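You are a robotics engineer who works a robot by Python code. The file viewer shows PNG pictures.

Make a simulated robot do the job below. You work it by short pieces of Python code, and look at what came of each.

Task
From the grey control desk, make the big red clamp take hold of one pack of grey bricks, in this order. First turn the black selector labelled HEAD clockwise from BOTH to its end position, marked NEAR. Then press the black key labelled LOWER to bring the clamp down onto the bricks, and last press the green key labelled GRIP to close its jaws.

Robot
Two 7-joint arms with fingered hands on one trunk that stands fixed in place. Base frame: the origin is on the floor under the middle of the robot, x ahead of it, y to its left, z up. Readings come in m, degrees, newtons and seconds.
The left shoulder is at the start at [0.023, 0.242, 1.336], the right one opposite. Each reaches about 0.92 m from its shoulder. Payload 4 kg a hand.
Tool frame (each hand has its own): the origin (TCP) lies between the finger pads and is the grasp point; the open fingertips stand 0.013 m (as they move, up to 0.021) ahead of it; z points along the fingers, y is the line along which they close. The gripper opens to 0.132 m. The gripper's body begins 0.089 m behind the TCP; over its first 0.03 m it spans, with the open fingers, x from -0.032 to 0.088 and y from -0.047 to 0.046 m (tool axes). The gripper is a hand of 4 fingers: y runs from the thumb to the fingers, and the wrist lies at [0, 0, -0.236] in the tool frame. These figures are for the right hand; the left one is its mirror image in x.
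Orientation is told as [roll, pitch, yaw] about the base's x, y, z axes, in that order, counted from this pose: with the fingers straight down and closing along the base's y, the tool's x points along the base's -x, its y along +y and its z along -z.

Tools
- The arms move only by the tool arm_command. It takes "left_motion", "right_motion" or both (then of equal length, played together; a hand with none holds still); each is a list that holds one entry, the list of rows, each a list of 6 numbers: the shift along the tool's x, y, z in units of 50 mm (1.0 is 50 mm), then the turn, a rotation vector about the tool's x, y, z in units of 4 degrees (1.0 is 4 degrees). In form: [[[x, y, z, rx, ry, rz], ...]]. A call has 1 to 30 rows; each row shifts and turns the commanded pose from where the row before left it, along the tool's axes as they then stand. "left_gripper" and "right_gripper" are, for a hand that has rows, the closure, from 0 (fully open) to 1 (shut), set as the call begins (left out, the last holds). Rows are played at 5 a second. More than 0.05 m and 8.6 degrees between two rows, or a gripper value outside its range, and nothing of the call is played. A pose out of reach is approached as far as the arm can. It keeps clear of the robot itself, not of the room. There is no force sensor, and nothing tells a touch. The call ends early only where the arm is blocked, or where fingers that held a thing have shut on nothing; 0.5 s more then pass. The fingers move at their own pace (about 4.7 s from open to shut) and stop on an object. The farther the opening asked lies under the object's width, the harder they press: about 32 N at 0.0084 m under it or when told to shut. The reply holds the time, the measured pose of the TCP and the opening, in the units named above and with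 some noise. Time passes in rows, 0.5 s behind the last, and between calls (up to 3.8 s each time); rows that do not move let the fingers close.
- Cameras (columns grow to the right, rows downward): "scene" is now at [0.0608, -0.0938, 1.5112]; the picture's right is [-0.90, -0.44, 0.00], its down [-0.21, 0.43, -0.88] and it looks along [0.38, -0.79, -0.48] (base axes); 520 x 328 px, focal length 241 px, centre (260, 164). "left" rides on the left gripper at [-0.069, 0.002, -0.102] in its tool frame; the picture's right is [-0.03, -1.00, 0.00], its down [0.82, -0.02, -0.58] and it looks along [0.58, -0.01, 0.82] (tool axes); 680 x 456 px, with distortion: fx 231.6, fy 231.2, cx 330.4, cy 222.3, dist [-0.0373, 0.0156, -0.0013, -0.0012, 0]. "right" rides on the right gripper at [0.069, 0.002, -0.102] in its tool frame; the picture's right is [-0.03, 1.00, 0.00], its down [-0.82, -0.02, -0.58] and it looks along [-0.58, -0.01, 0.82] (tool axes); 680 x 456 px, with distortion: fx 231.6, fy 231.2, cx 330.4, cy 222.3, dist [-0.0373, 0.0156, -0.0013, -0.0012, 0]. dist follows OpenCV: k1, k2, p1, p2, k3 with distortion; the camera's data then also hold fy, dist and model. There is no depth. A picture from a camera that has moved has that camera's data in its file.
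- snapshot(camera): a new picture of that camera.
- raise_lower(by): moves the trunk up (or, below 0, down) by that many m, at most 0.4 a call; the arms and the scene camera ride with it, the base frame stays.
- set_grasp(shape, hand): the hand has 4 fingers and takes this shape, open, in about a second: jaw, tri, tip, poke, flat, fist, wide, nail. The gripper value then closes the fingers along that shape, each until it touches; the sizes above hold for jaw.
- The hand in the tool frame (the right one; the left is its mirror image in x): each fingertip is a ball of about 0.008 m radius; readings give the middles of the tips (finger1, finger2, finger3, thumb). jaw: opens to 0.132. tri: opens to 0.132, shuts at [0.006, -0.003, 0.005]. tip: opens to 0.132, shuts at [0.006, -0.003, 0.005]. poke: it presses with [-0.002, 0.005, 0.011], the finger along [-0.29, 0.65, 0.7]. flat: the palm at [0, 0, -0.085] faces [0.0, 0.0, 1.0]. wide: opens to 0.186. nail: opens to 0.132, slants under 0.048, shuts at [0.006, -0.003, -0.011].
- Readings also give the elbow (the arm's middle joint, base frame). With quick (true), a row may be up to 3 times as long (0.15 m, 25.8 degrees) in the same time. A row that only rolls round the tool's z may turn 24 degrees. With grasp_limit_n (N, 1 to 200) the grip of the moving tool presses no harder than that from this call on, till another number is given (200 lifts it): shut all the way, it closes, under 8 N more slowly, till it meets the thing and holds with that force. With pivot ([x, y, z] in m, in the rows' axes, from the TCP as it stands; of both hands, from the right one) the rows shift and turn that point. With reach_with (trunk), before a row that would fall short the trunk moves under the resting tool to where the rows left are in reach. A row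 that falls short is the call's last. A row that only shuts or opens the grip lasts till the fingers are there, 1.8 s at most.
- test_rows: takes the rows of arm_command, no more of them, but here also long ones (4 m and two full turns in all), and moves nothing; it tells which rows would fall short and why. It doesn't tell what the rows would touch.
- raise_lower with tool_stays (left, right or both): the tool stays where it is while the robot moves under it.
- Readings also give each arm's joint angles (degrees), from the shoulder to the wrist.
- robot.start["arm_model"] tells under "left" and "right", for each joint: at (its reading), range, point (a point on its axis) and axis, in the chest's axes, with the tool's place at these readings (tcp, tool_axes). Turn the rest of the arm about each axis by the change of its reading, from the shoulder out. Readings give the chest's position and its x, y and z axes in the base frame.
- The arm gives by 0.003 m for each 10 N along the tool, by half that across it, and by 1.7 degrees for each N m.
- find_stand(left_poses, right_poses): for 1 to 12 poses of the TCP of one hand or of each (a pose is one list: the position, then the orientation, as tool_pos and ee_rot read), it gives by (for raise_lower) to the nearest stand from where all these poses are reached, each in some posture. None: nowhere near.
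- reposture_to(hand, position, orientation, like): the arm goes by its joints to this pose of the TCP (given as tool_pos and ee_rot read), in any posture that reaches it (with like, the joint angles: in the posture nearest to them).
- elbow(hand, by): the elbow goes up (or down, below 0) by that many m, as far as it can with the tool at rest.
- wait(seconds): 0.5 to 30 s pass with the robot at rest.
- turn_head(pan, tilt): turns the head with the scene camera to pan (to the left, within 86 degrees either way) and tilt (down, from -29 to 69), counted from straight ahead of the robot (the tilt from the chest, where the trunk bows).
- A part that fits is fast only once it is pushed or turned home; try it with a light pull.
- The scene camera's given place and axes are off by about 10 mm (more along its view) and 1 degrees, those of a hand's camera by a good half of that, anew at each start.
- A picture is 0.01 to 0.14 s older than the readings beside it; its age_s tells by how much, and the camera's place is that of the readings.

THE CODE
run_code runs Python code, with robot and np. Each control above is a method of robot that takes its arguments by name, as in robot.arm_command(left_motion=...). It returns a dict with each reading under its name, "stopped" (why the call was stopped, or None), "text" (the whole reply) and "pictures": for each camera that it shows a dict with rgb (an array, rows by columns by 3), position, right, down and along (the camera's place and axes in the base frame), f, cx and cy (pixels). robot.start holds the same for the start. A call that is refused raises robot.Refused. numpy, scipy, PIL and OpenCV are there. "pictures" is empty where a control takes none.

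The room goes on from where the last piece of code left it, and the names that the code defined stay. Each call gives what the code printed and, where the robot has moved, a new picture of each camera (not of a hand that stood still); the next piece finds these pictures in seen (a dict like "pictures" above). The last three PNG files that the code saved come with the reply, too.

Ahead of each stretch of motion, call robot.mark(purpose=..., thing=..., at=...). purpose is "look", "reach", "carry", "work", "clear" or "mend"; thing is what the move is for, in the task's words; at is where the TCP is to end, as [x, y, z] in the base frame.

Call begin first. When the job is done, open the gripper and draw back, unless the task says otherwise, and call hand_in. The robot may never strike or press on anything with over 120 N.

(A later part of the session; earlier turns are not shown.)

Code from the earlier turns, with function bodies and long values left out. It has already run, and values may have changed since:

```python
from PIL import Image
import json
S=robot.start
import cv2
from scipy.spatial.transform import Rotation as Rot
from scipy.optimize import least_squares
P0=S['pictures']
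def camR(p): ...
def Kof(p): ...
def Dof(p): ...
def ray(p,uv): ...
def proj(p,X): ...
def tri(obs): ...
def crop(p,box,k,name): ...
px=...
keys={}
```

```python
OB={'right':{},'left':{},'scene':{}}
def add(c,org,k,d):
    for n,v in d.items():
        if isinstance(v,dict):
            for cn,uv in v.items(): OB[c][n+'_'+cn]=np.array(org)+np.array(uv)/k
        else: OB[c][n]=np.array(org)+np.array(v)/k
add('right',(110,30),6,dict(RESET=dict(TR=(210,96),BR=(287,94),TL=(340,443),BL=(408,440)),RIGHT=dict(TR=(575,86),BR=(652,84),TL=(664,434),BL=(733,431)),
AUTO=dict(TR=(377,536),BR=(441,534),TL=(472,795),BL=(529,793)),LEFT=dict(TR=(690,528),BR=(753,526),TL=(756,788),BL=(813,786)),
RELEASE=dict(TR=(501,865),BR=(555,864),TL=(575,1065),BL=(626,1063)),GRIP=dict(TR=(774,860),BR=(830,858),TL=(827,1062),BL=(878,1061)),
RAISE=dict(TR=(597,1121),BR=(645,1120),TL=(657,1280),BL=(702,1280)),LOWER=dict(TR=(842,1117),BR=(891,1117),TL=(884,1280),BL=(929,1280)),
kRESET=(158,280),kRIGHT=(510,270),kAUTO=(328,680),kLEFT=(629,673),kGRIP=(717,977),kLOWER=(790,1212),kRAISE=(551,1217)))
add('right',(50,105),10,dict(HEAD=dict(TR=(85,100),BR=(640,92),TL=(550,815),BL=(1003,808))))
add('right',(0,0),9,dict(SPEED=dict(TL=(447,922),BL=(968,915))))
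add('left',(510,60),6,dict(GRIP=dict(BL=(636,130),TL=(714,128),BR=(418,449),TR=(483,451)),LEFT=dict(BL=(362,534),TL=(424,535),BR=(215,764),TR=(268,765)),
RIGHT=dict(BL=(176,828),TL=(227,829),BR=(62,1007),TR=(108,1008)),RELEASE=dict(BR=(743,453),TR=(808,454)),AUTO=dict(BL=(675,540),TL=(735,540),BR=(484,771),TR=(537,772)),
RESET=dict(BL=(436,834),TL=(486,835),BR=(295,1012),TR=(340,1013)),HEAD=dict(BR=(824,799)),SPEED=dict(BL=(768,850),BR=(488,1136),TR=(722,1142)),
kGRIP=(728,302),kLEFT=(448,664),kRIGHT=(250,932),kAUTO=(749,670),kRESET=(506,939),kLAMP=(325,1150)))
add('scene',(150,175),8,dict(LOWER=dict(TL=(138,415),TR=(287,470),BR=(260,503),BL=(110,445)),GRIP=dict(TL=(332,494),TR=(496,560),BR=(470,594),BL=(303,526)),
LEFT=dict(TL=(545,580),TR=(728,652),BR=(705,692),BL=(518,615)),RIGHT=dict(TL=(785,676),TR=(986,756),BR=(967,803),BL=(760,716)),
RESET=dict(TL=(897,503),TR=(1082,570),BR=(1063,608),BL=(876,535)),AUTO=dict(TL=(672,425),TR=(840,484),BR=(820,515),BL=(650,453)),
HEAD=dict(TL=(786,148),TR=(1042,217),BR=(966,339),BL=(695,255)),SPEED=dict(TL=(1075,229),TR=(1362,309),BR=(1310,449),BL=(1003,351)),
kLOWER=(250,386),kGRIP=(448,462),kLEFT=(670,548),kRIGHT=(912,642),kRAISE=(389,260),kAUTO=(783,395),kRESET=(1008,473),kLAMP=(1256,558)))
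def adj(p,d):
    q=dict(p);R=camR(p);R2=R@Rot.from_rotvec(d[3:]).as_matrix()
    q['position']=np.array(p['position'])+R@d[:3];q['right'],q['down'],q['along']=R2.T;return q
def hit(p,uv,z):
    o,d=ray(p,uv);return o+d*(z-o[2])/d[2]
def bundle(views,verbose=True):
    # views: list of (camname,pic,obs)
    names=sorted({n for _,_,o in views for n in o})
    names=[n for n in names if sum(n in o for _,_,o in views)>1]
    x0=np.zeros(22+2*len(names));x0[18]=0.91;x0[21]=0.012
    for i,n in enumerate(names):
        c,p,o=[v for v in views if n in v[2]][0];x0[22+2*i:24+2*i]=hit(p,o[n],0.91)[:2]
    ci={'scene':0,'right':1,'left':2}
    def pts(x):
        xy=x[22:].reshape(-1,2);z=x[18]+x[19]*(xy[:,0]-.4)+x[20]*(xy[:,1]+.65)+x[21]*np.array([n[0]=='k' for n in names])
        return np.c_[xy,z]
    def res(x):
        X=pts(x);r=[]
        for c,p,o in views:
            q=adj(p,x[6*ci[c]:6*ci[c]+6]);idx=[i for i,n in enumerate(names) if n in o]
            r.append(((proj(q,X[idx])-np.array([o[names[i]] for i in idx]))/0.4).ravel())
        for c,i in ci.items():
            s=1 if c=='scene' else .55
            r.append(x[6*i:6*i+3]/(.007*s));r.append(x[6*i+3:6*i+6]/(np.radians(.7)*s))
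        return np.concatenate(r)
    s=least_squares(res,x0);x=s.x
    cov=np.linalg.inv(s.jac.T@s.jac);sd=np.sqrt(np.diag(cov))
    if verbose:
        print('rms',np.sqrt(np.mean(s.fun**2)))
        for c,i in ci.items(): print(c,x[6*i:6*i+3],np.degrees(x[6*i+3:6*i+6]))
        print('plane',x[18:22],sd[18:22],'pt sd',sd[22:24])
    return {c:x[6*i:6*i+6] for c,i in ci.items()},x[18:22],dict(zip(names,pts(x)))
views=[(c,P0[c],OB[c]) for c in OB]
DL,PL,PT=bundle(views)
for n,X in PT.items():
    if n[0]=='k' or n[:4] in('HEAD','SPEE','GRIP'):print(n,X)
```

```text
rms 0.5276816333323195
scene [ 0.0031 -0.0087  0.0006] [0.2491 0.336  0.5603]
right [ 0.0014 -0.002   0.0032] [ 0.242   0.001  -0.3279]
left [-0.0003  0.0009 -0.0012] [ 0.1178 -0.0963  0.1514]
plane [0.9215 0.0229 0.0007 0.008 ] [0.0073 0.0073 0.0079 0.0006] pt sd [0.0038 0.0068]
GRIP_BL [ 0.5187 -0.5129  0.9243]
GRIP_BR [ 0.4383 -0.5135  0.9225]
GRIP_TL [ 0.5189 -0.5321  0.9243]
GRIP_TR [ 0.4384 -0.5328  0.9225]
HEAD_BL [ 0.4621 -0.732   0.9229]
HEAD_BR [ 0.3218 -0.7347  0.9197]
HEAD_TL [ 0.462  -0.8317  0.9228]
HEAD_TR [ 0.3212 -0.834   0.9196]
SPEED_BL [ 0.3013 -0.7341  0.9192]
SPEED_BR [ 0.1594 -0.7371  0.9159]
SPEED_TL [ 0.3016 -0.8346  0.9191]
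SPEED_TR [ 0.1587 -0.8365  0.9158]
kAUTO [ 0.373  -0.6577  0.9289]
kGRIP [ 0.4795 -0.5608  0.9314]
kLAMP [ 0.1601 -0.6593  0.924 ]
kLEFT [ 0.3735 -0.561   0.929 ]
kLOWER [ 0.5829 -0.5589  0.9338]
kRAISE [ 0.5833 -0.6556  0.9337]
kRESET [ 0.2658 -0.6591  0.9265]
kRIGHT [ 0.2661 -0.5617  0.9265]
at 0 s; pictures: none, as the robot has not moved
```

```python
import inspect
def bundle(views,verbose=True,flat=0.001):
    names=sorted({n for _,_,o in views for n in o})
    names=[n for n in names if sum(n in o for _,_,o in views)>1]
    x0=np.zeros(22+2*len(names));x0[18]=0.91;x0[21]=0.012
    for i,n in enumerate(names):
        c,p,o=[v for v in views if n in v[2]][0];x0[22+2*i:24+2*i]=hit(p,o[n],0.91)[:2]
    ci={'scene':0,'right':1,'left':2}
    def pts(x):
        xy=x[22:].reshape(-1,2);z=x[18]+x[19]*(xy[:,0]-.4)+x[20]*(xy[:,1]+.65)+x[21]*np.array([n[0]=='k' for n in names])
        return np.c_[xy,z]
    def res(x):
        X=pts(x);r=[x[19:21]/flat]
        for c,p,o in views:
            q=adj(p,x[6*ci[c]:6*ci[c]+6]);idx=[i for i,n in enumerate(names) if n in o]
            r.append(((proj(q,X[idx])-np.array([o[names[i]] for i in idx]))/0.4).ravel())
        for c,i in ci.items():
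            s=1 if c=='scene' else .55
            r.append(x[6*i:6*i+3]/(.007*s));r.append(x[6*i+3:6*i+6]/(np.radians(.7)*s))
        return np.concatenate(r)
    s=least_squares(res,x0);x=s.x
    cov=np.linalg.inv(s.jac.T@s.jac);sd=np.sqrt(np.diag(cov))
    if verbose:
        print('rms',np.sqrt(np.mean(s.fun**2)),'cost',2*s.cost)
        for c,i in ci.items(): print(c,x[6*i:6*i+3],np.degrees(x[6*i+3:6*i+6]))
        print('plane',x[18:22],sd[18:22],'pt sd',sd[22:24])
    return {c:x[6*i:6*i+6] for c,i in ci.items()},x[18:22],dict(zip(names,pts(x)))
DL,PL,PT=bundle(views)
for n,X in PT.items():
    if n[0]=='k' or n[:4] in('HEAD','SPEE'):print(n,X)
C={c:adj(P0[c],DL[c]) for c in DL}
# SPEED blade tip (white line outer end): right, left
print('speed tip',tri([(C['right'],np.array([15,290])/9),(C['left'],np.array([510,60])+np.array([836,1100])/6)]))
print('head tip',tri([(C['right'],np.array([50,105])+np.array([368,548])/10),(C['scene'],np.array([195,175])+np.array([650,207])/10)]))
zp=PL[0]
for uv in [(0,150),(520,895)]: print('riser foot',hit(C['right'],np.array([50,105])+np.array(uv)/10,zp))
for uv in [(1685,955),(2030,655)]: print('riser foot L',hit(C['left'],np.array(uv)/3,zp))
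crop(P0['scene'],(190,100,360,215),8,'a.png')
crop(P0['right'],(0,90,130,400),4,'b.png')
```

```text
rms 0.5625509172386978 cost 76.58417534563625
scene [ 0.0015 -0.0088  0.0032] [0.2258 0.5236 0.0542]
right [ 0.0018 -0.004   0.0028] [ 0.4897 -0.1565 -0.475 ]
left [-0.0002  0.0007 -0.0029] [-0.6367 -0.1777  0.0683]
plane [0.9233 0.0004 0.     0.008 ] [0.0061 0.001  0.001  0.0006] pt sd [0.0035 0.0066]
HEAD_BL [ 0.4582 -0.7323  0.9233]
HEAD_BR [ 0.3178 -0.733   0.9233]
HEAD_TL [ 0.4582 -0.8321  0.9233]
HEAD_TR [ 0.3173 -0.8317  0.9233]
SPEED_BL [ 0.2974 -0.7321  0.9233]
SPEED_BR [ 0.1567 -0.7332  0.9232]
SPEED_TL [ 0.2977 -0.832   0.9233]
SPEED_TR [ 0.1563 -0.8317  0.9232]
kAUTO [ 0.3688 -0.657   0.9313]
kGRIP [ 0.4752 -0.5614  0.9314]
kLAMP [ 0.1573 -0.6561  0.9312]
kLEFT [ 0.3691 -0.5606  0.9313]
kLOWER [ 0.5798 -0.5604  0.9314]
kRAISE [ 0.5805 -0.6573  0.9314]
kRESET [ 0.2621 -0.657   0.9313]
kRIGHT [ 0.2622 -0.5603  0.9313]
speed tip (array([ 0.2126, -0.7857,  0.9611]), [0.00037402195162905164, 0.0003740219516289783])
head tip (array([ 0.3871, -0.7932,  0.9594]), [0.0006347626744456188, 0.0006347626744456084])
riser foot [ 0.3254 -0.8526  0.9233]
riser foot [ 0.4771 -0.8506  0.9233]
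riser foot L [-0.155  -0.8547  0.9233]
riser foot L [ 0.2559 -0.8476  0.9233]
at 0 s; pictures: a.png, b.png
```

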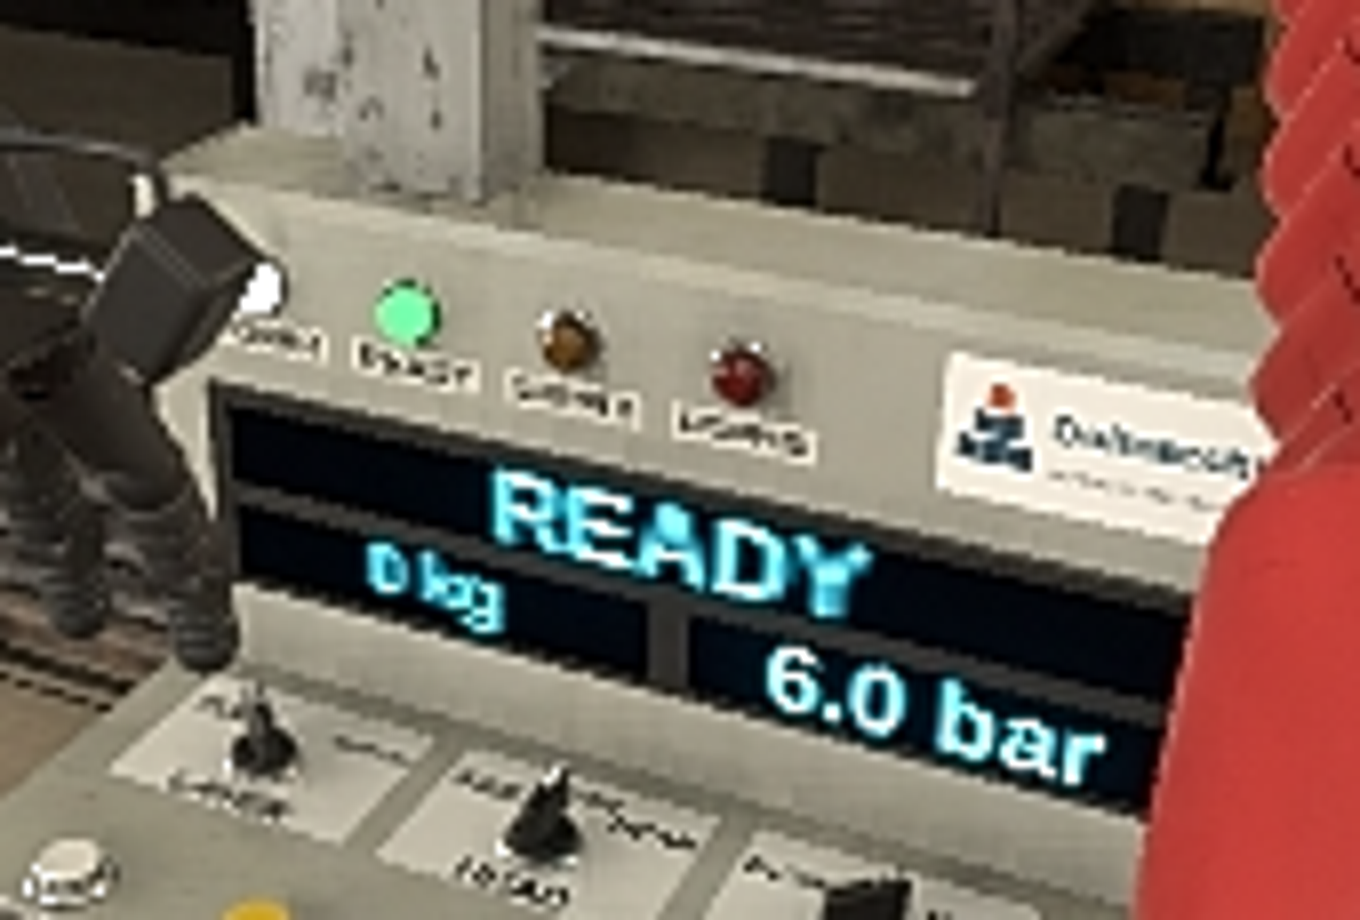

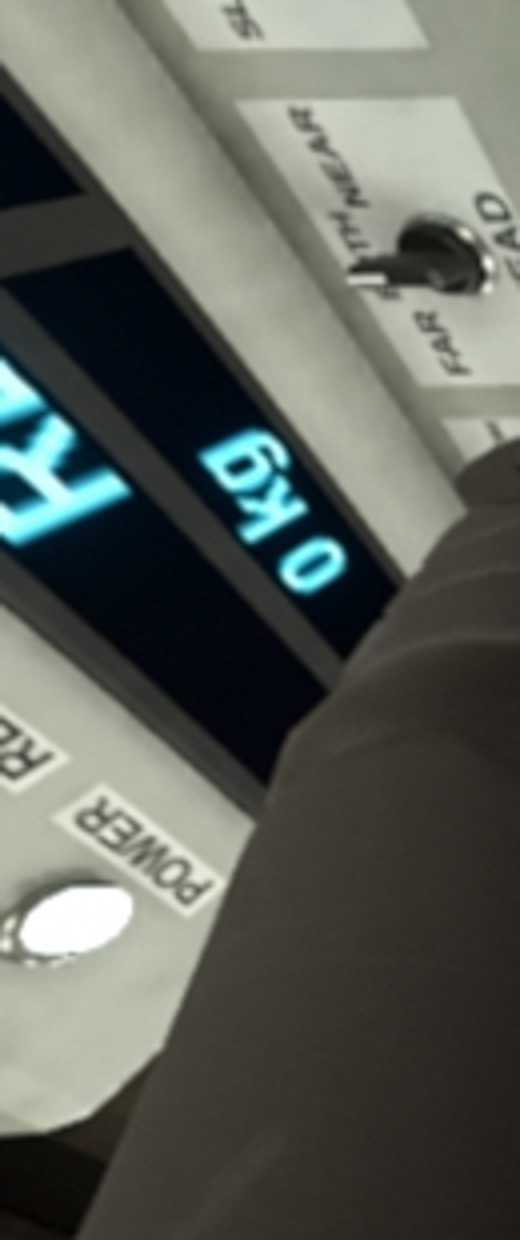

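```python
def hity(p,uv,y):
    o,d=ray(p,uv);return o+d*(y-o[1])/d[1]
print('power',tri([(C['right'],np.array([0,90])+np.array([76,918])/4),(C['scene'],np.array([190,100])+np.array([252,288])/8)]))
print('power@y',hity(C['right'],np.array([0,90])+np.array([76,918])/4,-.84),hity(C['scene'],np.array([190,100])+np.array([252,288])/8,-.84))
print('disp',tri([(C['right'],np.array([0,90])+np.array([133,248])/4),(C['scene'],np.array([190,100])+np.array([645,675])/8)]))
for uv in [(175,180),(700,270),(1240,370)]: print('top',hity(C['scene'],np.array([190,100])+np.array(uv)/8,-.85))
o=np.array([50,105])
for n,uv,z in [('tip',(368,548),.960),('line in',(465,548),.960),('tail',(600,548),.960),('bezel c',(625,490),.926),('bezel near',(738,520),.925)]: print(n,hit(C['right'],o+np.array(uv)/10,z))
for n,uv,z in [('tip',(15,290),.960),('line in',(188,402),.960),('tail',(405,545),.960),('bezel c',(450,440),.926)]: print('SPEED',n,hit(C['right'],np.array(uv)/9,z))
for n,uv in [('N',(390,355)),('R',(250,130)),('F',(645,780)),('R2',(565,640)),('H',(355,400)),('B',(465,590))]: print(n,hit(C['right'],o+np.array(uv)/10,zp))

R0=np.diag([-1.,1,-1])
def Rof(rpy): return Rot.from_euler('xyz',rpy,degrees=True).as_matrix()@R0
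def rpyof(R): return Rot.from_matrix(R@R0.T).as_euler('xyz',degrees=True)
def Rz(a): return Rot.from_euler('z',a,degrees=True).as_matrix()
def Rx(a): return Rot.from_euler('x',a,degrees=True).as_matrix()
def Ry(a): return Rot.from_euler('y',a,degrees=True).as_matrix()
AM=S['arm_model']
def fk(q,side='right',st=S):
    m=AM[side];T=np.eye(4);pts=[]
    for a,p,ax,qi in zip(m['at'],m['point'],m['axis'],q):
        pts.append((T@np.r_[p,1])[:3])
        ax=np.array(ax)/np.linalg.norm(ax);R=Rot.from_rotvec(ax*np.radians(qi-a)).as_matrix()
        M=np.eye(4);M[:3,:3]=R;M[:3,3]=np.array(p)-R@np.array(p);T=T@M
    Cc=np.array(st['chest axes']).T;c=np.array(st['chest position'])
    return c+Cc@(T@np.r_[m['tcp'],1])[:3],Cc@T[:3,:3]@np.array(m['tool_axes']).T,np.array([c+Cc@p for p in pts])
print(fk(S['right_joint angles']))
print(fk(S['left_joint angles'],'left'))
```

```text
power (array([ 0.5478, -0.7961,  1.1785]), [0.0006826266249140291, 0.0006826266249139709])
power@y [ 0.5756 -0.84    1.16  ] [ 0.5792 -0.84    1.1574]
disp (array([ 0.3624, -0.8372,  0.992 ]), [0.00039005497726752, 0.00039005497726755353])
top [ 0.6271 -0.85    1.2027]
top [ 0.347  -0.85    1.2033]
top [ 0.116  -0.85    1.2006]
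tip [ 0.3869 -0.7935  0.96  ]
line in [ 0.3872 -0.7755  0.96  ]
tail [ 0.3876 -0.7505  0.96  ]
bezel c [ 0.3875 -0.773   0.926 ]
bezel near [ 0.3942 -0.7547  0.925 ]
SPEED tip [ 0.2127 -0.7873  0.96  ]
SPEED line in [ 0.2244 -0.7745  0.96  ]
SPEED tail [ 0.241  -0.7567  0.96  ]
SPEED bezel c [ 0.2259 -0.7728  0.926 ]
N [ 0.3618 -0.8059  0.9233]
R [ 0.3223 -0.8058  0.9233]
F [ 0.4502 -0.807   0.9233]
R2 [ 0.4189 -0.8059  0.9233]
H [ 0.3701 -0.8181  0.9233]
B [ 0.408  -0.8201  0.9233]
(array([ 0.322 , -0.3444,  1.2728]), array([[-1.    ,  0.0027,  0.0014],
       [ 0.0027,  1.    , -0.0002],
       [-0.0014, -0.0001, -1.    ]]), array([[ 0.0233, -0.1708,  1.3373],
       [ 0.0233, -0.2428,  1.3373],
       [ 0.0279, -0.3371,  1.3858],
       [ 0.0673, -0.5511,  1.5077],
       [ 0.1612, -0.4974,  1.5194],
       [ 0.3217, -0.3443,  1.5092],
       [ 0.3218, -0.3443,  1.4542]]))
(array([ 0.4671, -0.0614,  1.2453]), array([[-1.    , -0.0013,  0.0008],
       [-0.0013,  1.    , -0.    ],
       [-0.0008, -0.    , -1.    ]]), array([[ 0.0233,  0.17  ,  1.3374],
       [ 0.0233,  0.242 ,  1.3374],
       [ 0.1266,  0.252 ,  1.3597],
       [ 0.3694,  0.2448,  1.4165],
       [ 0.4205,  0.1519,  1.4412],
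       [ 0.4669, -0.0613,  1.4817],
       [ 0.4669, -0.0613,  1.4267]]))
at 0 s; pictures: none, as the robot has not moved
```

```python
rng=np.array(AM['right']['range'])
def ik(p,R,q0,q3=None,st=S,bounds=False):
    def f(q):
        a,b,_=fk(q,st=st)
        r=[(a-p)*1000,Rot.from_matrix(b@R.T).as_rotvec()*300,(q-q0)*0.001]
        if q3 is not None:r.append([(q[2]-q3)*1])
        return np.concatenate(r)
    s=least_squares(f,q0,**(dict(bounds=(rng[:,0],rng[:,1])) if bounds else {}));return s.x,np.linalg.norm(s.fun[:6])
q0=np.array(S['right_joint angles'])
sel=np.array([0.3875,-0.773,0.955])
for tilt in (10,):
  for q3 in (25,45,65,85,105,125):
    for turn in (0,-50):
        R=Rz(turn)@Rx(-tilt)@Rof([0,0,-90])
        q,e=ik(sel,R,np.array([20,70,q3,60,-50,70,140.]),q3)
        print(tilt,turn,q.round(0),round(e,1),fk(q)[2][3],fk(q)[2][5])
def rows_between(pa,Ra,pb,Rb):
    return list(np.r_[Ra.T@(pb-pa)/0.05,np.degrees(Rot.from_matrix(Ra.T@Rb).as_rotvec())/4])
pc=np.array(S['right_tool_pos']);Rc=Rof(S['right_ee_rot'])
for yaw,tilt in ((-90,10),(90,25)):
    Rg=Rx(-tilt)@Rof([0,0,yaw]);pre=sel-Rg[:,2]*0.1
    rows=[rows_between(pc,Rc,pre,Rg),rows_between(pre,Rg,sel,Rg),rows_between(sel,Rg,sel,Rz(-50)@Rg)]
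    r=robot.test_rows(right_motion=[[list(map(float,x)) for x in rows]]);print(yaw,r['text'])
```

```text
10 0 [  27.   47.   25.   57. -163.   97.  137.] 0.0 [ 0.152  -0.5087  1.1406] [ 0.3875 -0.732   1.1877]
10 -50 [-81. 118.  25.  42. -49.  62. 197.] 0.0 [ 0.2011 -0.55    1.3341] [ 0.4189 -0.7466  1.1877]
10 0 [  37.   35.   45.   57. -191.   97.  123.] 0.0 [ 0.2053 -0.4657  1.1295] [ 0.3875 -0.732   1.1877]
10 -50 [-88. 114.  45.  42. -65.  66. 200.] 0.0 [ 0.1848 -0.5584  1.3192] [ 0.4189 -0.7466  1.1877]
10 0 [  50.   28.   65.   57. -218.   91.  109.] 0.0 [ 0.261  -0.4315  1.1532] [ 0.3875 -0.732   1.1877]
10 -50 [  57.   33.   65.   42. -229.   91.  164.] 0.0 [ 0.2662 -0.4565  1.1912] [ 0.4189 -0.7466  1.1877]
10 0 [  65.   24.   85.   57. -243.   80.  100.] 0.0 [ 0.3033 -0.4155  1.204 ] [ 0.3875 -0.732   1.1877]
10 -50 [  67.   30.   85.   42. -253.   82.  159.] 0.0 [ 0.2909 -0.447   1.2247] [ 0.4189 -0.7466  1.1877]
10 0 [  79.   25.  105.   57. -268.   66.   97.] 0.0 [ 0.3225 -0.4209  1.2685] [ 0.3875 -0.732   1.1877]
10 -50 [  78.   31.  105.   42. -278.   72.  159.] 0.0 [ 0.3023 -0.4502  1.2656] [ 0.4189 -0.7466  1.1877]
10 0 [ 93.  31. 125.  57.  64.  52. 100.] 0.0 [ 0.3138 -0.4467  1.3316] [ 0.3875 -0.732   1.1877]
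10 -50 [ 88.  35. 125.  42.  55.  63. 162.] 0.0 [ 0.2979 -0.4654  1.3052] [ 0.4189 -0.7466  1.1877]
-90 right hand would fall short: row 3 (row 3: joint 5, 7 at its end (1 is at the shoulder); short by 0.002 m and 14.0 degrees; another posture of the arm reaches the last pose; with reach_with the robot looks for a place from which the rows are in reach)
right fingertips at the last pose, as now bent (base frame): [[0.447, -0.819, 0.948], [0.42, -0.842, 0.954], [0.325, -0.728, 0.954], [0.352, -0.706, 0.948]]
90 right hand would fall short: row 3 (row 3: joint 1 at its end (1 is at the shoulder); short by 0.001 m and 30.0 degrees; another posture of the arm reaches the last pose; with reach_with the robot looks for a place from which the rows are in reach)
right fingertips at the last pose, as now bent (base frame): [[0.325, -0.728, 0.959], [0.35, -0.707, 0.944], [0.445, -0.821, 0.944], [0.42, -0.842, 0.959]]
at 0 s; pictures: scene
```

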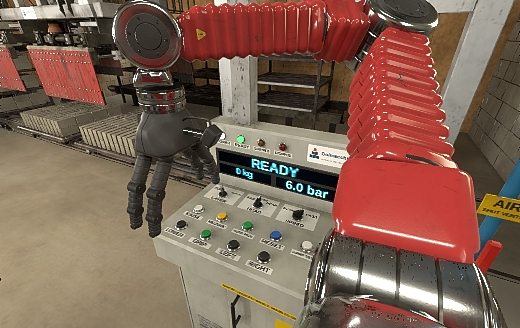

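```python
def jac(q,st=S):
    a,b,_=fk(q,st=st);J=np.zeros((6,7))
    for i in range(7):
        d=q.copy();d[i]+=.01;a2,b2,_=fk(d,st=st)
        J[:3,i]=(a2-a)/np.radians(.01);J[3:,i]=Rot.from_matrix(b2@b.T).as_rotvec()/np.radians(.01)
    return J
def track(q,p,R,st=S,n=20):
    q=q.copy()
    for _ in range(n):
        a,b,_=fk(q,st=st);e=np.r_[p-a,Rot.from_matrix(R@b.T).as_rotvec()]
        if np.linalg.norm(e)<1e-5:break
        dq=np.linalg.pinv(jac(q,st))@e
        q+=np.degrees(dq*min(1,.2/np.abs(dq).max()))
    return q
def follow(q,pa,Ra,pb,Rb,st=S,n=15):
    rv=Rot.from_matrix(Rb@Ra.T).as_rotvec()
    for t in np.linspace(0,1,n+1)[1:]: q=track(q,pa+(pb-pa)*t,Rot.from_rotvec(rv*t).as_matrix()@Ra,st)
    return q
def manifold(q,p,R,st=S,n=14,step=15):
    out=[q]
    v0=np.linalg.svd(jac(q,st))[2][-1]
    for sg in (1,-1):
        qq=q.copy();v=v0*sg;l=[]
        for i in range(n):
            w=np.linalg.svd(jac(qq,st))[2][-1];v=w*np.sign(w@v)
            qq=track(qq+v*step,p,R,st);l.append(qq)
        out=out+l if sg==1 else l[::-1]+out
    return out
for yaw,tilt in ((-90,10),(90,20)):
    Rg=Rx(-tilt)@Rof([0,0,yaw])
    qg=follow(q0,pc,Rc,sel,Rg);qe=follow(qg,sel,Rg,sel,Rz(-48)@Rg)
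    print(yaw,qg.round(0),qe.round(0))
    for a,b in zip(manifold(qg,sel,Rg),manifold(qe,sel,Rz(-48)@Rg)): print('  ',a.round(0),fk(a)[2][3].round(2),'|',b.round(0),fk(b)[2][3].round(2))
```

```text
-90 [  29.   72.  -30.   57. -112.   77.  158.] [  42.   64.  -31.   42. -123.   88.  198.]
   [  66.   24.   87.   57. -246.   79.  100.] [ 0.31 -0.42  1.21] | [  73.   30.   96.   42. -267.   77.  156.] [ 0.3  -0.45  1.25]
   [  60.   25.   79.   57. -236.   84.  102.] [ 0.29 -0.42  1.19] | [  69.   30.   87.   42. -256.   81.  156.] [ 0.29 -0.44  1.23]
   [  55.   26.   71.   57. -226.   88.  106.] [ 0.28 -0.42  1.17] | [  64.   30.   79.   42. -246.   85.  158.] [ 0.29 -0.45  1.21]
   [  49.   28.   63.   57. -216.   92.  110.] [ 0.26 -0.43  1.15] | [  59.   31.   70.   42. -235.   89.  160.] [ 0.27 -0.45  1.2 ]
   [  44.   31.   56.   57. -206.   95.  115.] [ 0.24 -0.45  1.14] | [  55.   33.   62.   42. -224.   92.  163.] [ 0.26 -0.46  1.19]
   [  39.   34.   48.   57. -196.   97.  120.] [ 0.22 -0.46  1.13] | [  51.   35.   53.   42. -214.   95.  166.] [ 0.25 -0.47  1.18]
   [  35.   37.   41.   57. -186.   98.  126.] [ 0.19 -0.47  1.13] | [  47.   37.   45.   42. -203.   97.  170.] [ 0.23 -0.48  1.17]
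   [  31.   41.   34.   57. -175.   98.  131.] [ 0.17 -0.49  1.13] | [  44.   40.   37.   42. -192.   98.  174.] [ 0.22 -0.49  1.17]
   [  28.   46.   26.   57. -165.   97.  137.] [ 0.16 -0.51  1.14] | [  41.   44.   28.   42. -181.   98.  178.] [ 0.2  -0.5   1.17]
   [  25.   50.   19.   57. -155.   95.  142.] [ 0.14 -0.52  1.15] | [  39.   47.   20.   42. -171.   98.  182.] [ 0.19 -0.51  1.17]
   [  23.   55.   10.   57. -145.   92.  146.] [ 0.12 -0.54  1.17] | [  38.   51.   11.   42. -160.   97.  186.] [ 0.18 -0.52  1.18]
   [  22.   60.    2.   57. -135.   89.  151.] [ 0.11 -0.55  1.19] | [  37.   54.    1.   42. -150.   95.  190.] [ 0.17 -0.53  1.19]
   [  22.   65.   -8.   57. -127.   85.  154.] [ 0.11 -0.56  1.21] | [  38.   58.   -9.   42. -140.   93.  193.] [ 0.16 -0.54  1.2 ]
   [  25.   69.  -19.   57. -119.   81.  156.] [ 0.11 -0.57  1.23] | [  39.   61.  -19.   42. -131.   91.  195.] [ 0.16 -0.55  1.22]
   [  29.   72.  -30.   57. -112.   77.  158.] [ 0.1  -0.58  1.24] | [  42.   64.  -31.   42. -123.   88.  198.] [ 0.15 -0.55  1.23]
   [  35.   75.  -42.   57. -107.   74.  159.] [ 0.11 -0.58  1.26] | [  46.   66.  -42.   42. -115.   85.  199.] [ 0.15 -0.56  1.24]
   [  43.   76.  -54.   57. -102.   72.  160.] [ 0.11 -0.58  1.27] | [  51.   68.  -54.   42. -108.   83.  200.] [ 0.15 -0.56  1.25]
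   [ 51.  78. -66.  57. -98.  70. 160.] [ 0.11 -0.58  1.28] | [  57.   69.  -66.   42. -102.   80.  201.] [ 0.16 -0.56  1.26]
   [ 59.  78. -77.  57. -95.  68. 161.] [ 0.11 -0.58  1.29] | [ 63.  70. -78.  42. -96.  78. 201.] [ 0.16 -0.57  1.27]
   [ 68.  78. -89.  57. -92.  66. 161.] [ 0.12 -0.58  1.3 ] | [ 70.  70. -90.  42. -90.  75. 201.] [ 0.16 -0.57  1.28]
   [  76.   78. -101.   57.  -88.   64.  161.] [ 0.12 -0.58  1.31] | [  76.   70. -102.   42.  -84.   73.  201.] [ 0.17 -0.57  1.29]
   [  85.   78. -113.   57.  -85.   62.  161.] [ 0.12 -0.58  1.31] | [  82.   69. -114.   42.  -78.   70.  201.] [ 0.17 -0.56  1.3 ]
   [  93.   77. -124.   57.  -81.   60.  160.] [ 0.13 -0.58  1.32] | [  88.   68. -125.   42.  -71.   68.  200.] [ 0.18 -0.56  1.31]
   [ 100.   75. -136.   57.  -76.   57.  160.] [ 0.14 -0.58  1.33] | [  93.   67. -137.   42.  -64.   65.  199.] [ 0.18 -0.56  1.32]
   [ 106.   73. -148.   57.  -70.   54.  159.] [ 0.15 -0.58  1.34] | [  97.   64. -148.   42.  -56.   63.  197.] [ 0.19 -0.55  1.33]
   [ 111.   70. -158.   57.  -63.   51.  157.] [ 0.16 -0.57  1.36] | [ 100.   62. -159.   42.  -47.   60.  195.] [ 0.2  -0.55  1.34]
   [ 114.   66. -168.   57.  -54.   48.  154.] [ 0.17 -0.56  1.37] | [ 102.   59. -169.   42.  -37.   58.  192.] [ 0.21 -0.54  1.34]
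   [ 115.   63. -177.   57.  -44.   45.  150.] [ 0.19 -0.56  1.38] | [ 103.   55. -178.   42.  -26.   56.  188.] [ 0.23 -0.53  1.35]
   [ 115.   59. -185.   57.  -33.   42.  145.] [ 0.2  -0.55  1.38] | [ 102.   52. -187.   42.  -15.   55.  184.] [ 0.24 -0.52  1.35]
90 [  17.   71.  -17.   67. -126.   78.  -13.] [  43.   58.  -22.   42. -143.   94.   18.]
   [  69.   16.   92.   67. -251.   66.  -84.] [ 0.33 -0.37  1.21] | [  77.   27.  105.   42. -288.   69.  -16.] [ 0.31 -0.43  1.26]
   [  62.   16.   84.   67. -242.   72.  -82.] [ 0.32 -0.37  1.18] | [  73.   27.   96.   42. -278.   73.  -17.] [ 0.31 -0.43  1.24]
   [  56.   17.   76.   67. -234.   78.  -78.] [ 0.3  -0.38  1.16] | [  69.   26.   88.   42. -267.   77.  -18.] [ 0.31 -0.43  1.23]
   [  50.   19.   68.   67. -225.   83.  -73.] [ 0.28 -0.39  1.13] | [  64.   27.   79.   42. -257.   81.  -17.] [ 0.3  -0.43  1.21]
   [  44.   22.   61.   67. -216.   87.  -68.] [ 0.25 -0.4   1.12] | [  60.   28.   70.   42. -246.   85.  -16.] [ 0.29 -0.43  1.19]
   [  38.   25.   53.   67. -207.   90.  -63.] [ 0.23 -0.42  1.1 ] | [  56.   30.   61.   42. -236.   89.  -14.] [ 0.27 -0.44  1.18]
   [  33.   29.   46.   67. -198.   93.  -57.] [ 0.2  -0.43  1.1 ] | [  52.   32.   52.   42. -225.   92.  -11.] [ 0.26 -0.45  1.17]
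   [  28.   34.   39.   67. -188.   94.  -51.] [ 0.18 -0.45  1.1 ] | [  49.   34.   44.   42. -214.   95.   -8.] [ 0.25 -0.46  1.17]
   [  24.   38.   32.   67. -178.   95.  -44.] [ 0.15 -0.48  1.1 ] | [  46.   37.   35.   42. -204.   97.   -4.] [ 0.23 -0.47  1.16]
   [  20.   44.   25.   67. -169.   94.  -38.] [ 0.13 -0.5   1.11] | [  44.   40.   26.   42. -193.   98.   -0.] [ 0.22 -0.48  1.17]
   [  17.   49.   18.   67. -159.   92.  -32.] [ 0.11 -0.52  1.13] | [  42.   44.   17.   42. -182.   98.    4.] [ 0.21 -0.49  1.17]
   [  15.   55.   11.   67. -150.   89.  -26.] [ 0.1  -0.54  1.15] | [  41.   47.    8.   42. -172.   98.    8.] [ 0.2  -0.51  1.18]
   [  13.   61.    2.   67. -141.   86.  -21.] [ 0.09 -0.55  1.18] | [  40.   51.   -1.   42. -162.   97.   12.] [ 0.19 -0.52  1.18]
   [  14.   66.   -7.   67. -133.   82.  -16.] [ 0.09 -0.57  1.2 ] | [  41.   54.  -11.   42. -152.   96.   15.] [ 0.18 -0.53  1.2 ]
   [  17.   71.  -17.   67. -126.   78.  -13.] [ 0.09 -0.57  1.23] | [  43.   58.  -22.   42. -143.   94.   18.] [ 0.18 -0.53  1.21]
   [  22.   75.  -29.   67. -121.   74.  -10.] [ 0.09 -0.58  1.25] | [  45.   60.  -33.   42. -134.   92.   21.] [ 0.18 -0.54  1.22]
   [  29.   77.  -40.   67. -117.   71.   -9.] [ 0.09 -0.58  1.26] | [  49.   63.  -44.   42. -126.   89.   23.] [ 0.17 -0.55  1.23]
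   [  37.   79.  -52.   67. -113.   69.   -7.] [ 0.09 -0.59  1.27] | [  54.   64.  -56.   42. -119.   87.   24.] [ 0.17 -0.55  1.25]
   [  46.   80.  -64.   67. -111.   67.   -7.] [ 0.1  -0.59  1.28] | [  59.   66.  -68.   42. -112.   84.   25.] [ 0.18 -0.55  1.26]
   [  55.   80.  -75.   67. -109.   65.   -6.] [ 0.1  -0.59  1.29] | [  65.   66.  -80.   42. -105.   82.   26.] [ 0.18 -0.55  1.27]
   [  64.   81.  -87.   67. -107.   64.   -5.] [ 0.1  -0.59  1.3 ] | [ 71.  66. -92.  42. -99.  79.  27.] [ 0.18 -0.55  1.28]
   [  73.   81.  -98.   67. -104.   62.   -5.] [ 0.11 -0.59  1.31] | [  77.   66. -104.   42.  -92.   77.   27.] [ 0.19 -0.55  1.29]
   [  83.   80. -110.   67. -102.   61.   -5.] [ 0.11 -0.59  1.31] | [  82.   65. -116.   42.  -86.   74.   27.] [ 0.19 -0.55  1.3 ]
   [  92.   80. -121.   67. -100.   59.   -4.] [ 0.11 -0.59  1.32] | [  87.   64. -127.   42.  -79.   71.   27.] [ 0.2  -0.55  1.31]
   [ 100.   78. -133.   67.  -97.   57.   -4.] [ 0.12 -0.58  1.33] | [  92.   62. -139.   42.  -71.   68.   26.] [ 0.21 -0.55  1.32]
   [ 108.   76. -145.   67.  -93.   54.   -3.] [ 0.13 -0.58  1.34] | [  95.   60. -150.   42.  -62.   65.   24.] [ 0.22 -0.54  1.33]
   [ 114.   73. -156.   67.  -88.   50.   -3.] [ 0.14 -0.58  1.36] | [  98.   57. -160.   42.  -53.   63.   22.] [ 0.23 -0.53  1.33]
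   [ 118.   69. -167.   67.  -81.   46.   -4.] [ 0.15 -0.57  1.37] | [  99.   54. -170.   42.  -43.   60.   20.] [ 0.24 -0.52  1.34]
   [ 120.   65. -176.   67.  -72.   41.   -6.] [ 0.17 -0.56  1.39] | [ 100.   51. -180.   42.  -33.   58.   16.] [ 0.25 -0.52  1.34]
at 0 s; pictures: none, as the robot has not moved
```

```python
def test(poses,start=None):
    pa,Ra=start or (pc,Rc);rows=[]
    for p,R in poses:
        rows.append(list(map(float,rows_between(pa,Ra,p,R))));pa,Ra=p,R
    return robot.test_rows(right_motion=[rows])
for tilt in (0,10,20):
  for side in (-15,-8,0,8,15):
    Rg=Ry(side)@Rx(-tilt)@Rof([0,0,-90]);pre=sel-Rg[:,2]*0.08
    r=test([(pre,Rg),(sel,Rg),(sel,Rz(-25)@Rg),(sel,Rz(-50)@Rg)]);print(tilt,side,r['text'].split('\n')[0][:170])
print({k:v for k,v in r.items() if k!='pictures'})
```

```text
0 -15 every row is in reach
0 -8 every row is in reach
0 0 right hand would fall short: row 4 (row 4: joint 5, 7 at its end (1 is at the shoulder); short by 0.001 m and 8.0 degrees; another posture of the arm reaches the last pos
0 8 right hand would fall short: row 1, 2, 3, 4 (row 1: joint 1 at its end (1 is at the shoulder); short by 0.012 m and 2.0 degrees; the last pose is in reach with the trunk 
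0 15 right hand would fall short: row 1, 2, 3, 4 (row 1: joint 1 at its end (1 is at the shoulder); short by 0.039 m and 7.0 degrees; no clear posture reaches the last pose fr
10 -15 right hand would fall short: row 4 (row 4: joint 1, 7 at its end (1 is at the shoulder); short by 0.002 m and 3.0 degrees; another posture of the arm reaches the last pos
10 -8 right hand would fall short: row 4 (row 4: joint 1, 7 at its end (1 is at the shoulder); short by 0.001 m and 11.0 degrees; another posture of the arm reaches the last po
10 0 right hand would fall short: row 4 (row 4: joint 5, 7 at its end (1 is at the shoulder); short by 0.002 m and 14.0 degrees; another posture of the arm reaches the last po
10 8 right hand would fall short: row 2, 3, 4 (row 2: joint 1 at its end (1 is at the shoulder); short by 0.029 m and 0.0 degrees; the last pose is in reach with the trunk mov
10 15 right hand would fall short: row 1, 2, 3, 4 (row 1: joint 1 at its end (1 is at the shoulder); short by 0.006 m and 1.0 degrees; no clear posture reaches the last pose fr
20 -15 right hand would fall short: row 4 (row 4: joint 1, 7 at its end (1 is at the shoulder); short by 0.001 m and 20.0 degrees; another posture of the arm reaches the last po
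20 -8 right hand would fall short: row 4 (row 4: joint 5, 7 at its end (1 is at the shoulder); short by 0.001 m and 26.0 degrees; another posture of the arm reaches the last po
20 0 right hand would fall short: row 4 (row 4: joint 5, 7 at its end (1 is at the shoulder); short by 0.001 m and 23.0 degrees; another posture of the arm reaches the last po
20 8 right hand would fall short: row 4 (row 4: joint 5, 7 at its end (1 is at the shoulder); short by 0.001 m and 18.0 degrees; the last pose is in reach with the trunk moved
20 15 right hand would fall short: row 2, 3, 4 (row 2: joint 1 at its end (1 is at the shoulder); short by 0.037 m and 0.0 degrees; the last pose is in reach with the trunk mov
{'stopped': None, 'text': 'right hand would fall short: row 2, 3, 4 (row 2: joint 1 at its end (1 is at the shoulder); short by 0.037 m and 0.0 degrees; the last pose is in reach with the trunk moved by -0.2 m; with reach_with the robot looks for a place from which the rows are in reach)\nright fingertips at the last pose, as now bent (base frame): [[0.443, -0.816, 0.927], [0.419, -0.84, 0.939], [0.327, -0.731, 0.977], [0.351, -0.706, 0.965]]', 'right hand would fall short': 'row 2, 3, 4 (row 2: joint 1 at its end (1 is at the shoulder); short by 0.037 m and 0.0 degrees; the last pose is in reach with the trunk moved by -0.2 m; with reach_with the robot looks for a place from which the rows are in reach)', 'right fingertips at the last pose, as now bent (base frame)': [[0.443, -0.816, 0.927], [0.419, -0.84, 0.939], [0.327, -0.731, 0.977], [0.351, -0.706, 0.965]]}
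at 0 s; pictures: scene
```

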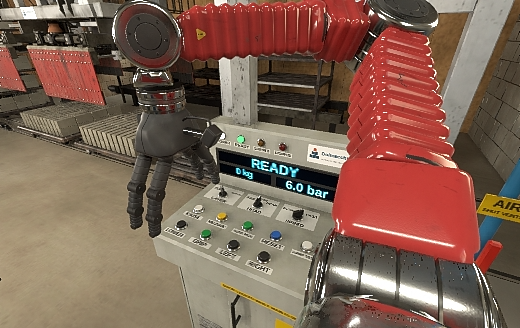

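```python
def stand(dz): 
    st=dict(S);st['chest position']=np.array(S['chest position'])+[0,0,dz];return st
def margin(q): return np.minimum(q-rng[:,0],rng[:,1]-q).min()
for dz in (0,-.1,-.2,-.3):
  st=stand(dz)
  for tilt in (0,8):
    Rg=Rx(-tilt)@Rof([0,0,-90]);Re=Rz(-48)@Rg
    q,e=ik(sel,Re,np.array([-60,120,10,45,-30,65,180.]),10,st=st)
    M=manifold(q,sel,Re,st,n=9,step=12)
    b=max(M,key=margin)
    print(dz,tilt,'best',b.round(0),round(margin(b),1),fk(b,st=st)[2][3].round(2))
    if dz==-.2 and tilt==0:
        for m in M:print('     ',m.round(0),fk(m,st=st)[2][3].round(2))
for tilt in (0,8):
    Rg=Rx(-tilt)@Rof([0,0,-90])
    print(robot.find_stand(right_poses=[list(map(float,np.r_[sel,rpyof(Rz(a)@Rg)])) for a in (0,-25,-50)]+[[0.58,-0.56,0.935,0,0,-90]])['text'])
```

```text
0 0 best [-77. 121.   3.  40. -15.  57. 178.] -11.2 [ 0.21 -0.55  1.35]
0 8 best [-77. 126.  -4.  42. -16.  55. 184.] -11.5 [ 0.23 -0.53  1.35]
-0.1 0 best [-61. 133. -34.  49.  14.  61. 166.] 4.7 [ 0.24 -0.51  1.32]
-0.1 8 best [-65. 139. -40.  50.  17.  60. 169.] 0.7 [ 0.27 -0.49  1.32]
-0.2 0 best [-53. 139. -48.  49.  21.  71. 164.] 7.7 [ 0.24 -0.49  1.27]
      [-84. 102.  94.  48. -96.  98. 198.] [ 0.12 -0.58  1.15]
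      [-77. 102.  85.  49. -92.  96. 198.] [ 0.12 -0.58  1.16]
      [-71. 102.  75.  49. -89.  95. 198.] [ 0.12 -0.58  1.16]
      [-64. 102.  66.  49. -86.  94. 198.] [ 0.12 -0.58  1.17]
      [-58. 103.  56.  49. -83.  92. 198.] [ 0.12 -0.58  1.18]
      [-52. 104.  46.  49. -79.  90. 197.] [ 0.12 -0.58  1.19]
      [-47. 106.  37.  49. -74.  88. 197.] [ 0.12 -0.58  1.19]
      [-43. 107.  28.  49. -69.  86. 196.] [ 0.13 -0.58  1.2 ]
      [-40. 110.  19.  49. -63.  83. 195.] [ 0.13 -0.57  1.22]
      [-38. 113.  10.  49. -56.  80. 193.] [ 0.14 -0.57  1.23]
      [-37. 116.   2.  49. -49.  78. 191.] [ 0.14 -0.56  1.24]
      [-37. 119.  -5.  49. -41.  75. 189.] [ 0.15 -0.55  1.25]
      [-38. 122. -12.  49. -32.  73. 186.] [ 0.16 -0.55  1.26]
      [-40. 125. -19.  49. -24.  71. 182.] [ 0.17 -0.54  1.27]
      [-42. 129. -25.  49. -15.  70. 179.] [ 0.19 -0.53  1.27]
      [-44. 132. -31.  49.  -6.  70. 175.] [ 0.2  -0.52  1.28]
      [-47. 134. -36.  49.   3.  70. 171.] [ 0.21 -0.51  1.28]
      [-50. 137. -42.  49.  12.  70. 167.] [ 0.23 -0.5   1.27]
      [-53. 139. -48.  49.  21.  71. 164.] [ 0.24 -0.49  1.27]
-0.2 8 best [-55. 143. -48.  50.  16.  69. 168.] 4.0 [ 0.26 -0.47  1.27]
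-0.3 0 best [-48. 141. -55.  39.  22.  85. 165.] 6.1 [ 0.23 -0.49  1.19]
-0.3 8 best [-50. 144. -54.  42.  17.  82. 167.] 2.5 [ 0.25 -0.47  1.2 ]
by: -0.2
by: -0.2
at 0 s; pictures: scene
```

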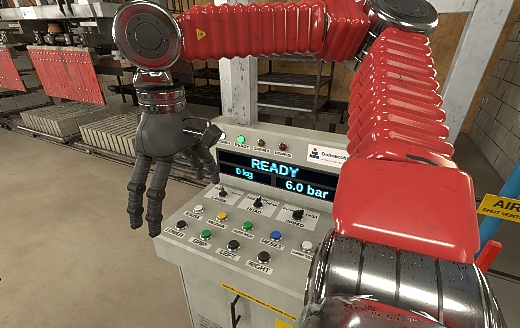

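```python
robot.mark(purpose="reach",thing="black selector labelled HEAD",at=[0.388,-0.773,0.955])
r=robot.raise_lower(by=-0.2);print(r['text']);last=r
pc=np.array(r['right_tool_pos']);Rc=Rof(r['right_ee_rot'])
for tilt in (0,5,10):
    Rg=Rx(-tilt)@Rof([0,0,-90]);pre=sel-Rg[:,2]*0.07
    t=test([(pre,Rg),(sel,Rg),(sel,Rz(-25)@Rg),(sel,Rz(-50)@Rg),(sel,Rz(-58)@Rg)]);print(tilt,t['text'].split('\n')[0][:200])
```

```text
clock: 3.1
left_tool_pos: [0.4669, -0.0598, 1.0441]
left_ee_rot: [0.0, 0.0, -0.1]
left_finger_gap: 0.1317
left_shape: jaw
left_fingertips: [[-0.0174, 0.0737, 0.0047], [0.0179, 0.0744, 0.005], [0.018, -0.0744, 0.0054], [-0.0177, -0.0739, 0.0045]]
left_joint angles: [106.0, 6.0, -78.4, 86.2, -80.5, 103.1, -7.6]
left_elbow: [0.3932, 0.2494, 1.2006]
right_tool_pos: [0.3217, -0.3437, 1.0711]
right_ee_rot: [0.0, 0.0, 0.0]
right_finger_gap: 0.1317
right_shape: jaw
right_fingertips: [[0.0182, 0.0743, 0.0049], [-0.0178, 0.0739, 0.0049], [-0.0186, -0.0742, 0.005], [0.0184, -0.0736, 0.0043]]
right_joint angles: [13.9, 132.1, 6.1, 130.5, -48.0, 74.6, 123.9]
right_elbow: [0.042, -0.5009, 1.3752]
trunk travel left (down, up): [-0.362, 0.393]
chest position: [0.0273, -0.0012, 1.1346]
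chest axes: [[0.9948, 0.0, -0.1014], [0.0, 1.0, 0.0001], [0.1014, -0.0001, 0.9948]]
head pan, tilt: [-64.2, 28.8]
0 every row is in reach
5 every row is in reach
10 every row is in reach
at 3 s; pictures: scene, right, left
```

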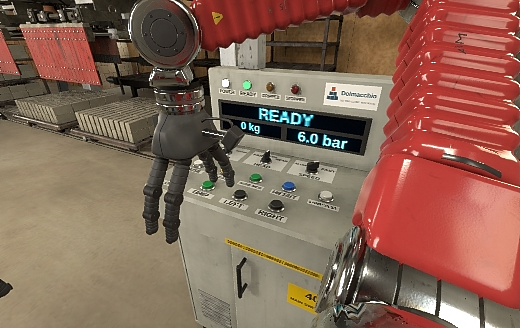

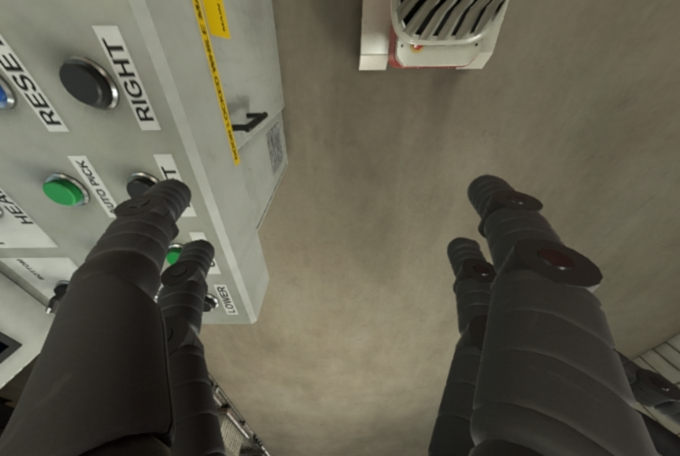

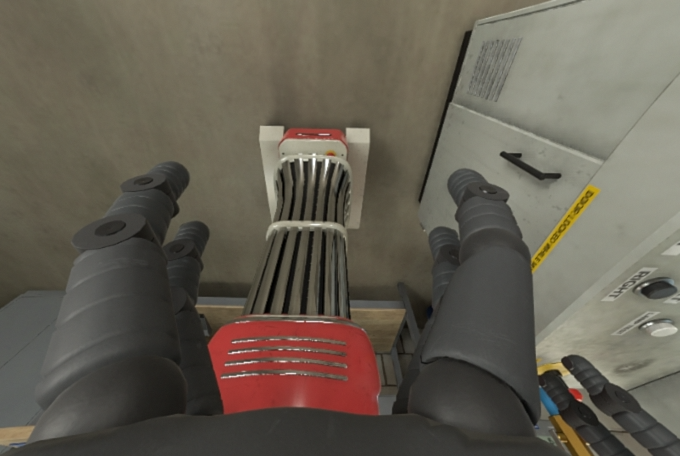

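```python
from PIL import ImageDraw
P1=dict(seen)
def overlay(p,pts,box,k,name,d=None):
    im=Image.fromarray(p['rgb']).crop(box);im=im.resize((im.width*k,im.height*k),Image.BICUBIC)
    q=adj(p,d) if d is not None else p;dr=ImageDraw.Draw(im)
    for u in proj(q,np.array(pts)):
        x,y=(u-np.array(box[:2]))*k;dr.line([x-5,y,x+5,y],fill='red');dr.line([x,y-5,x,y+5],fill='red')
    im.save(name)
overlay(P1['right'],list(PT.values()),(0,0,270,330),4,'a.png',DL['right'])
overlay(P1['scene'],list(PT.values()),(170,60,400,240),6,'b.png',DL['scene'])
```

```text
at 3 s; pictures: a.png, b.png
```

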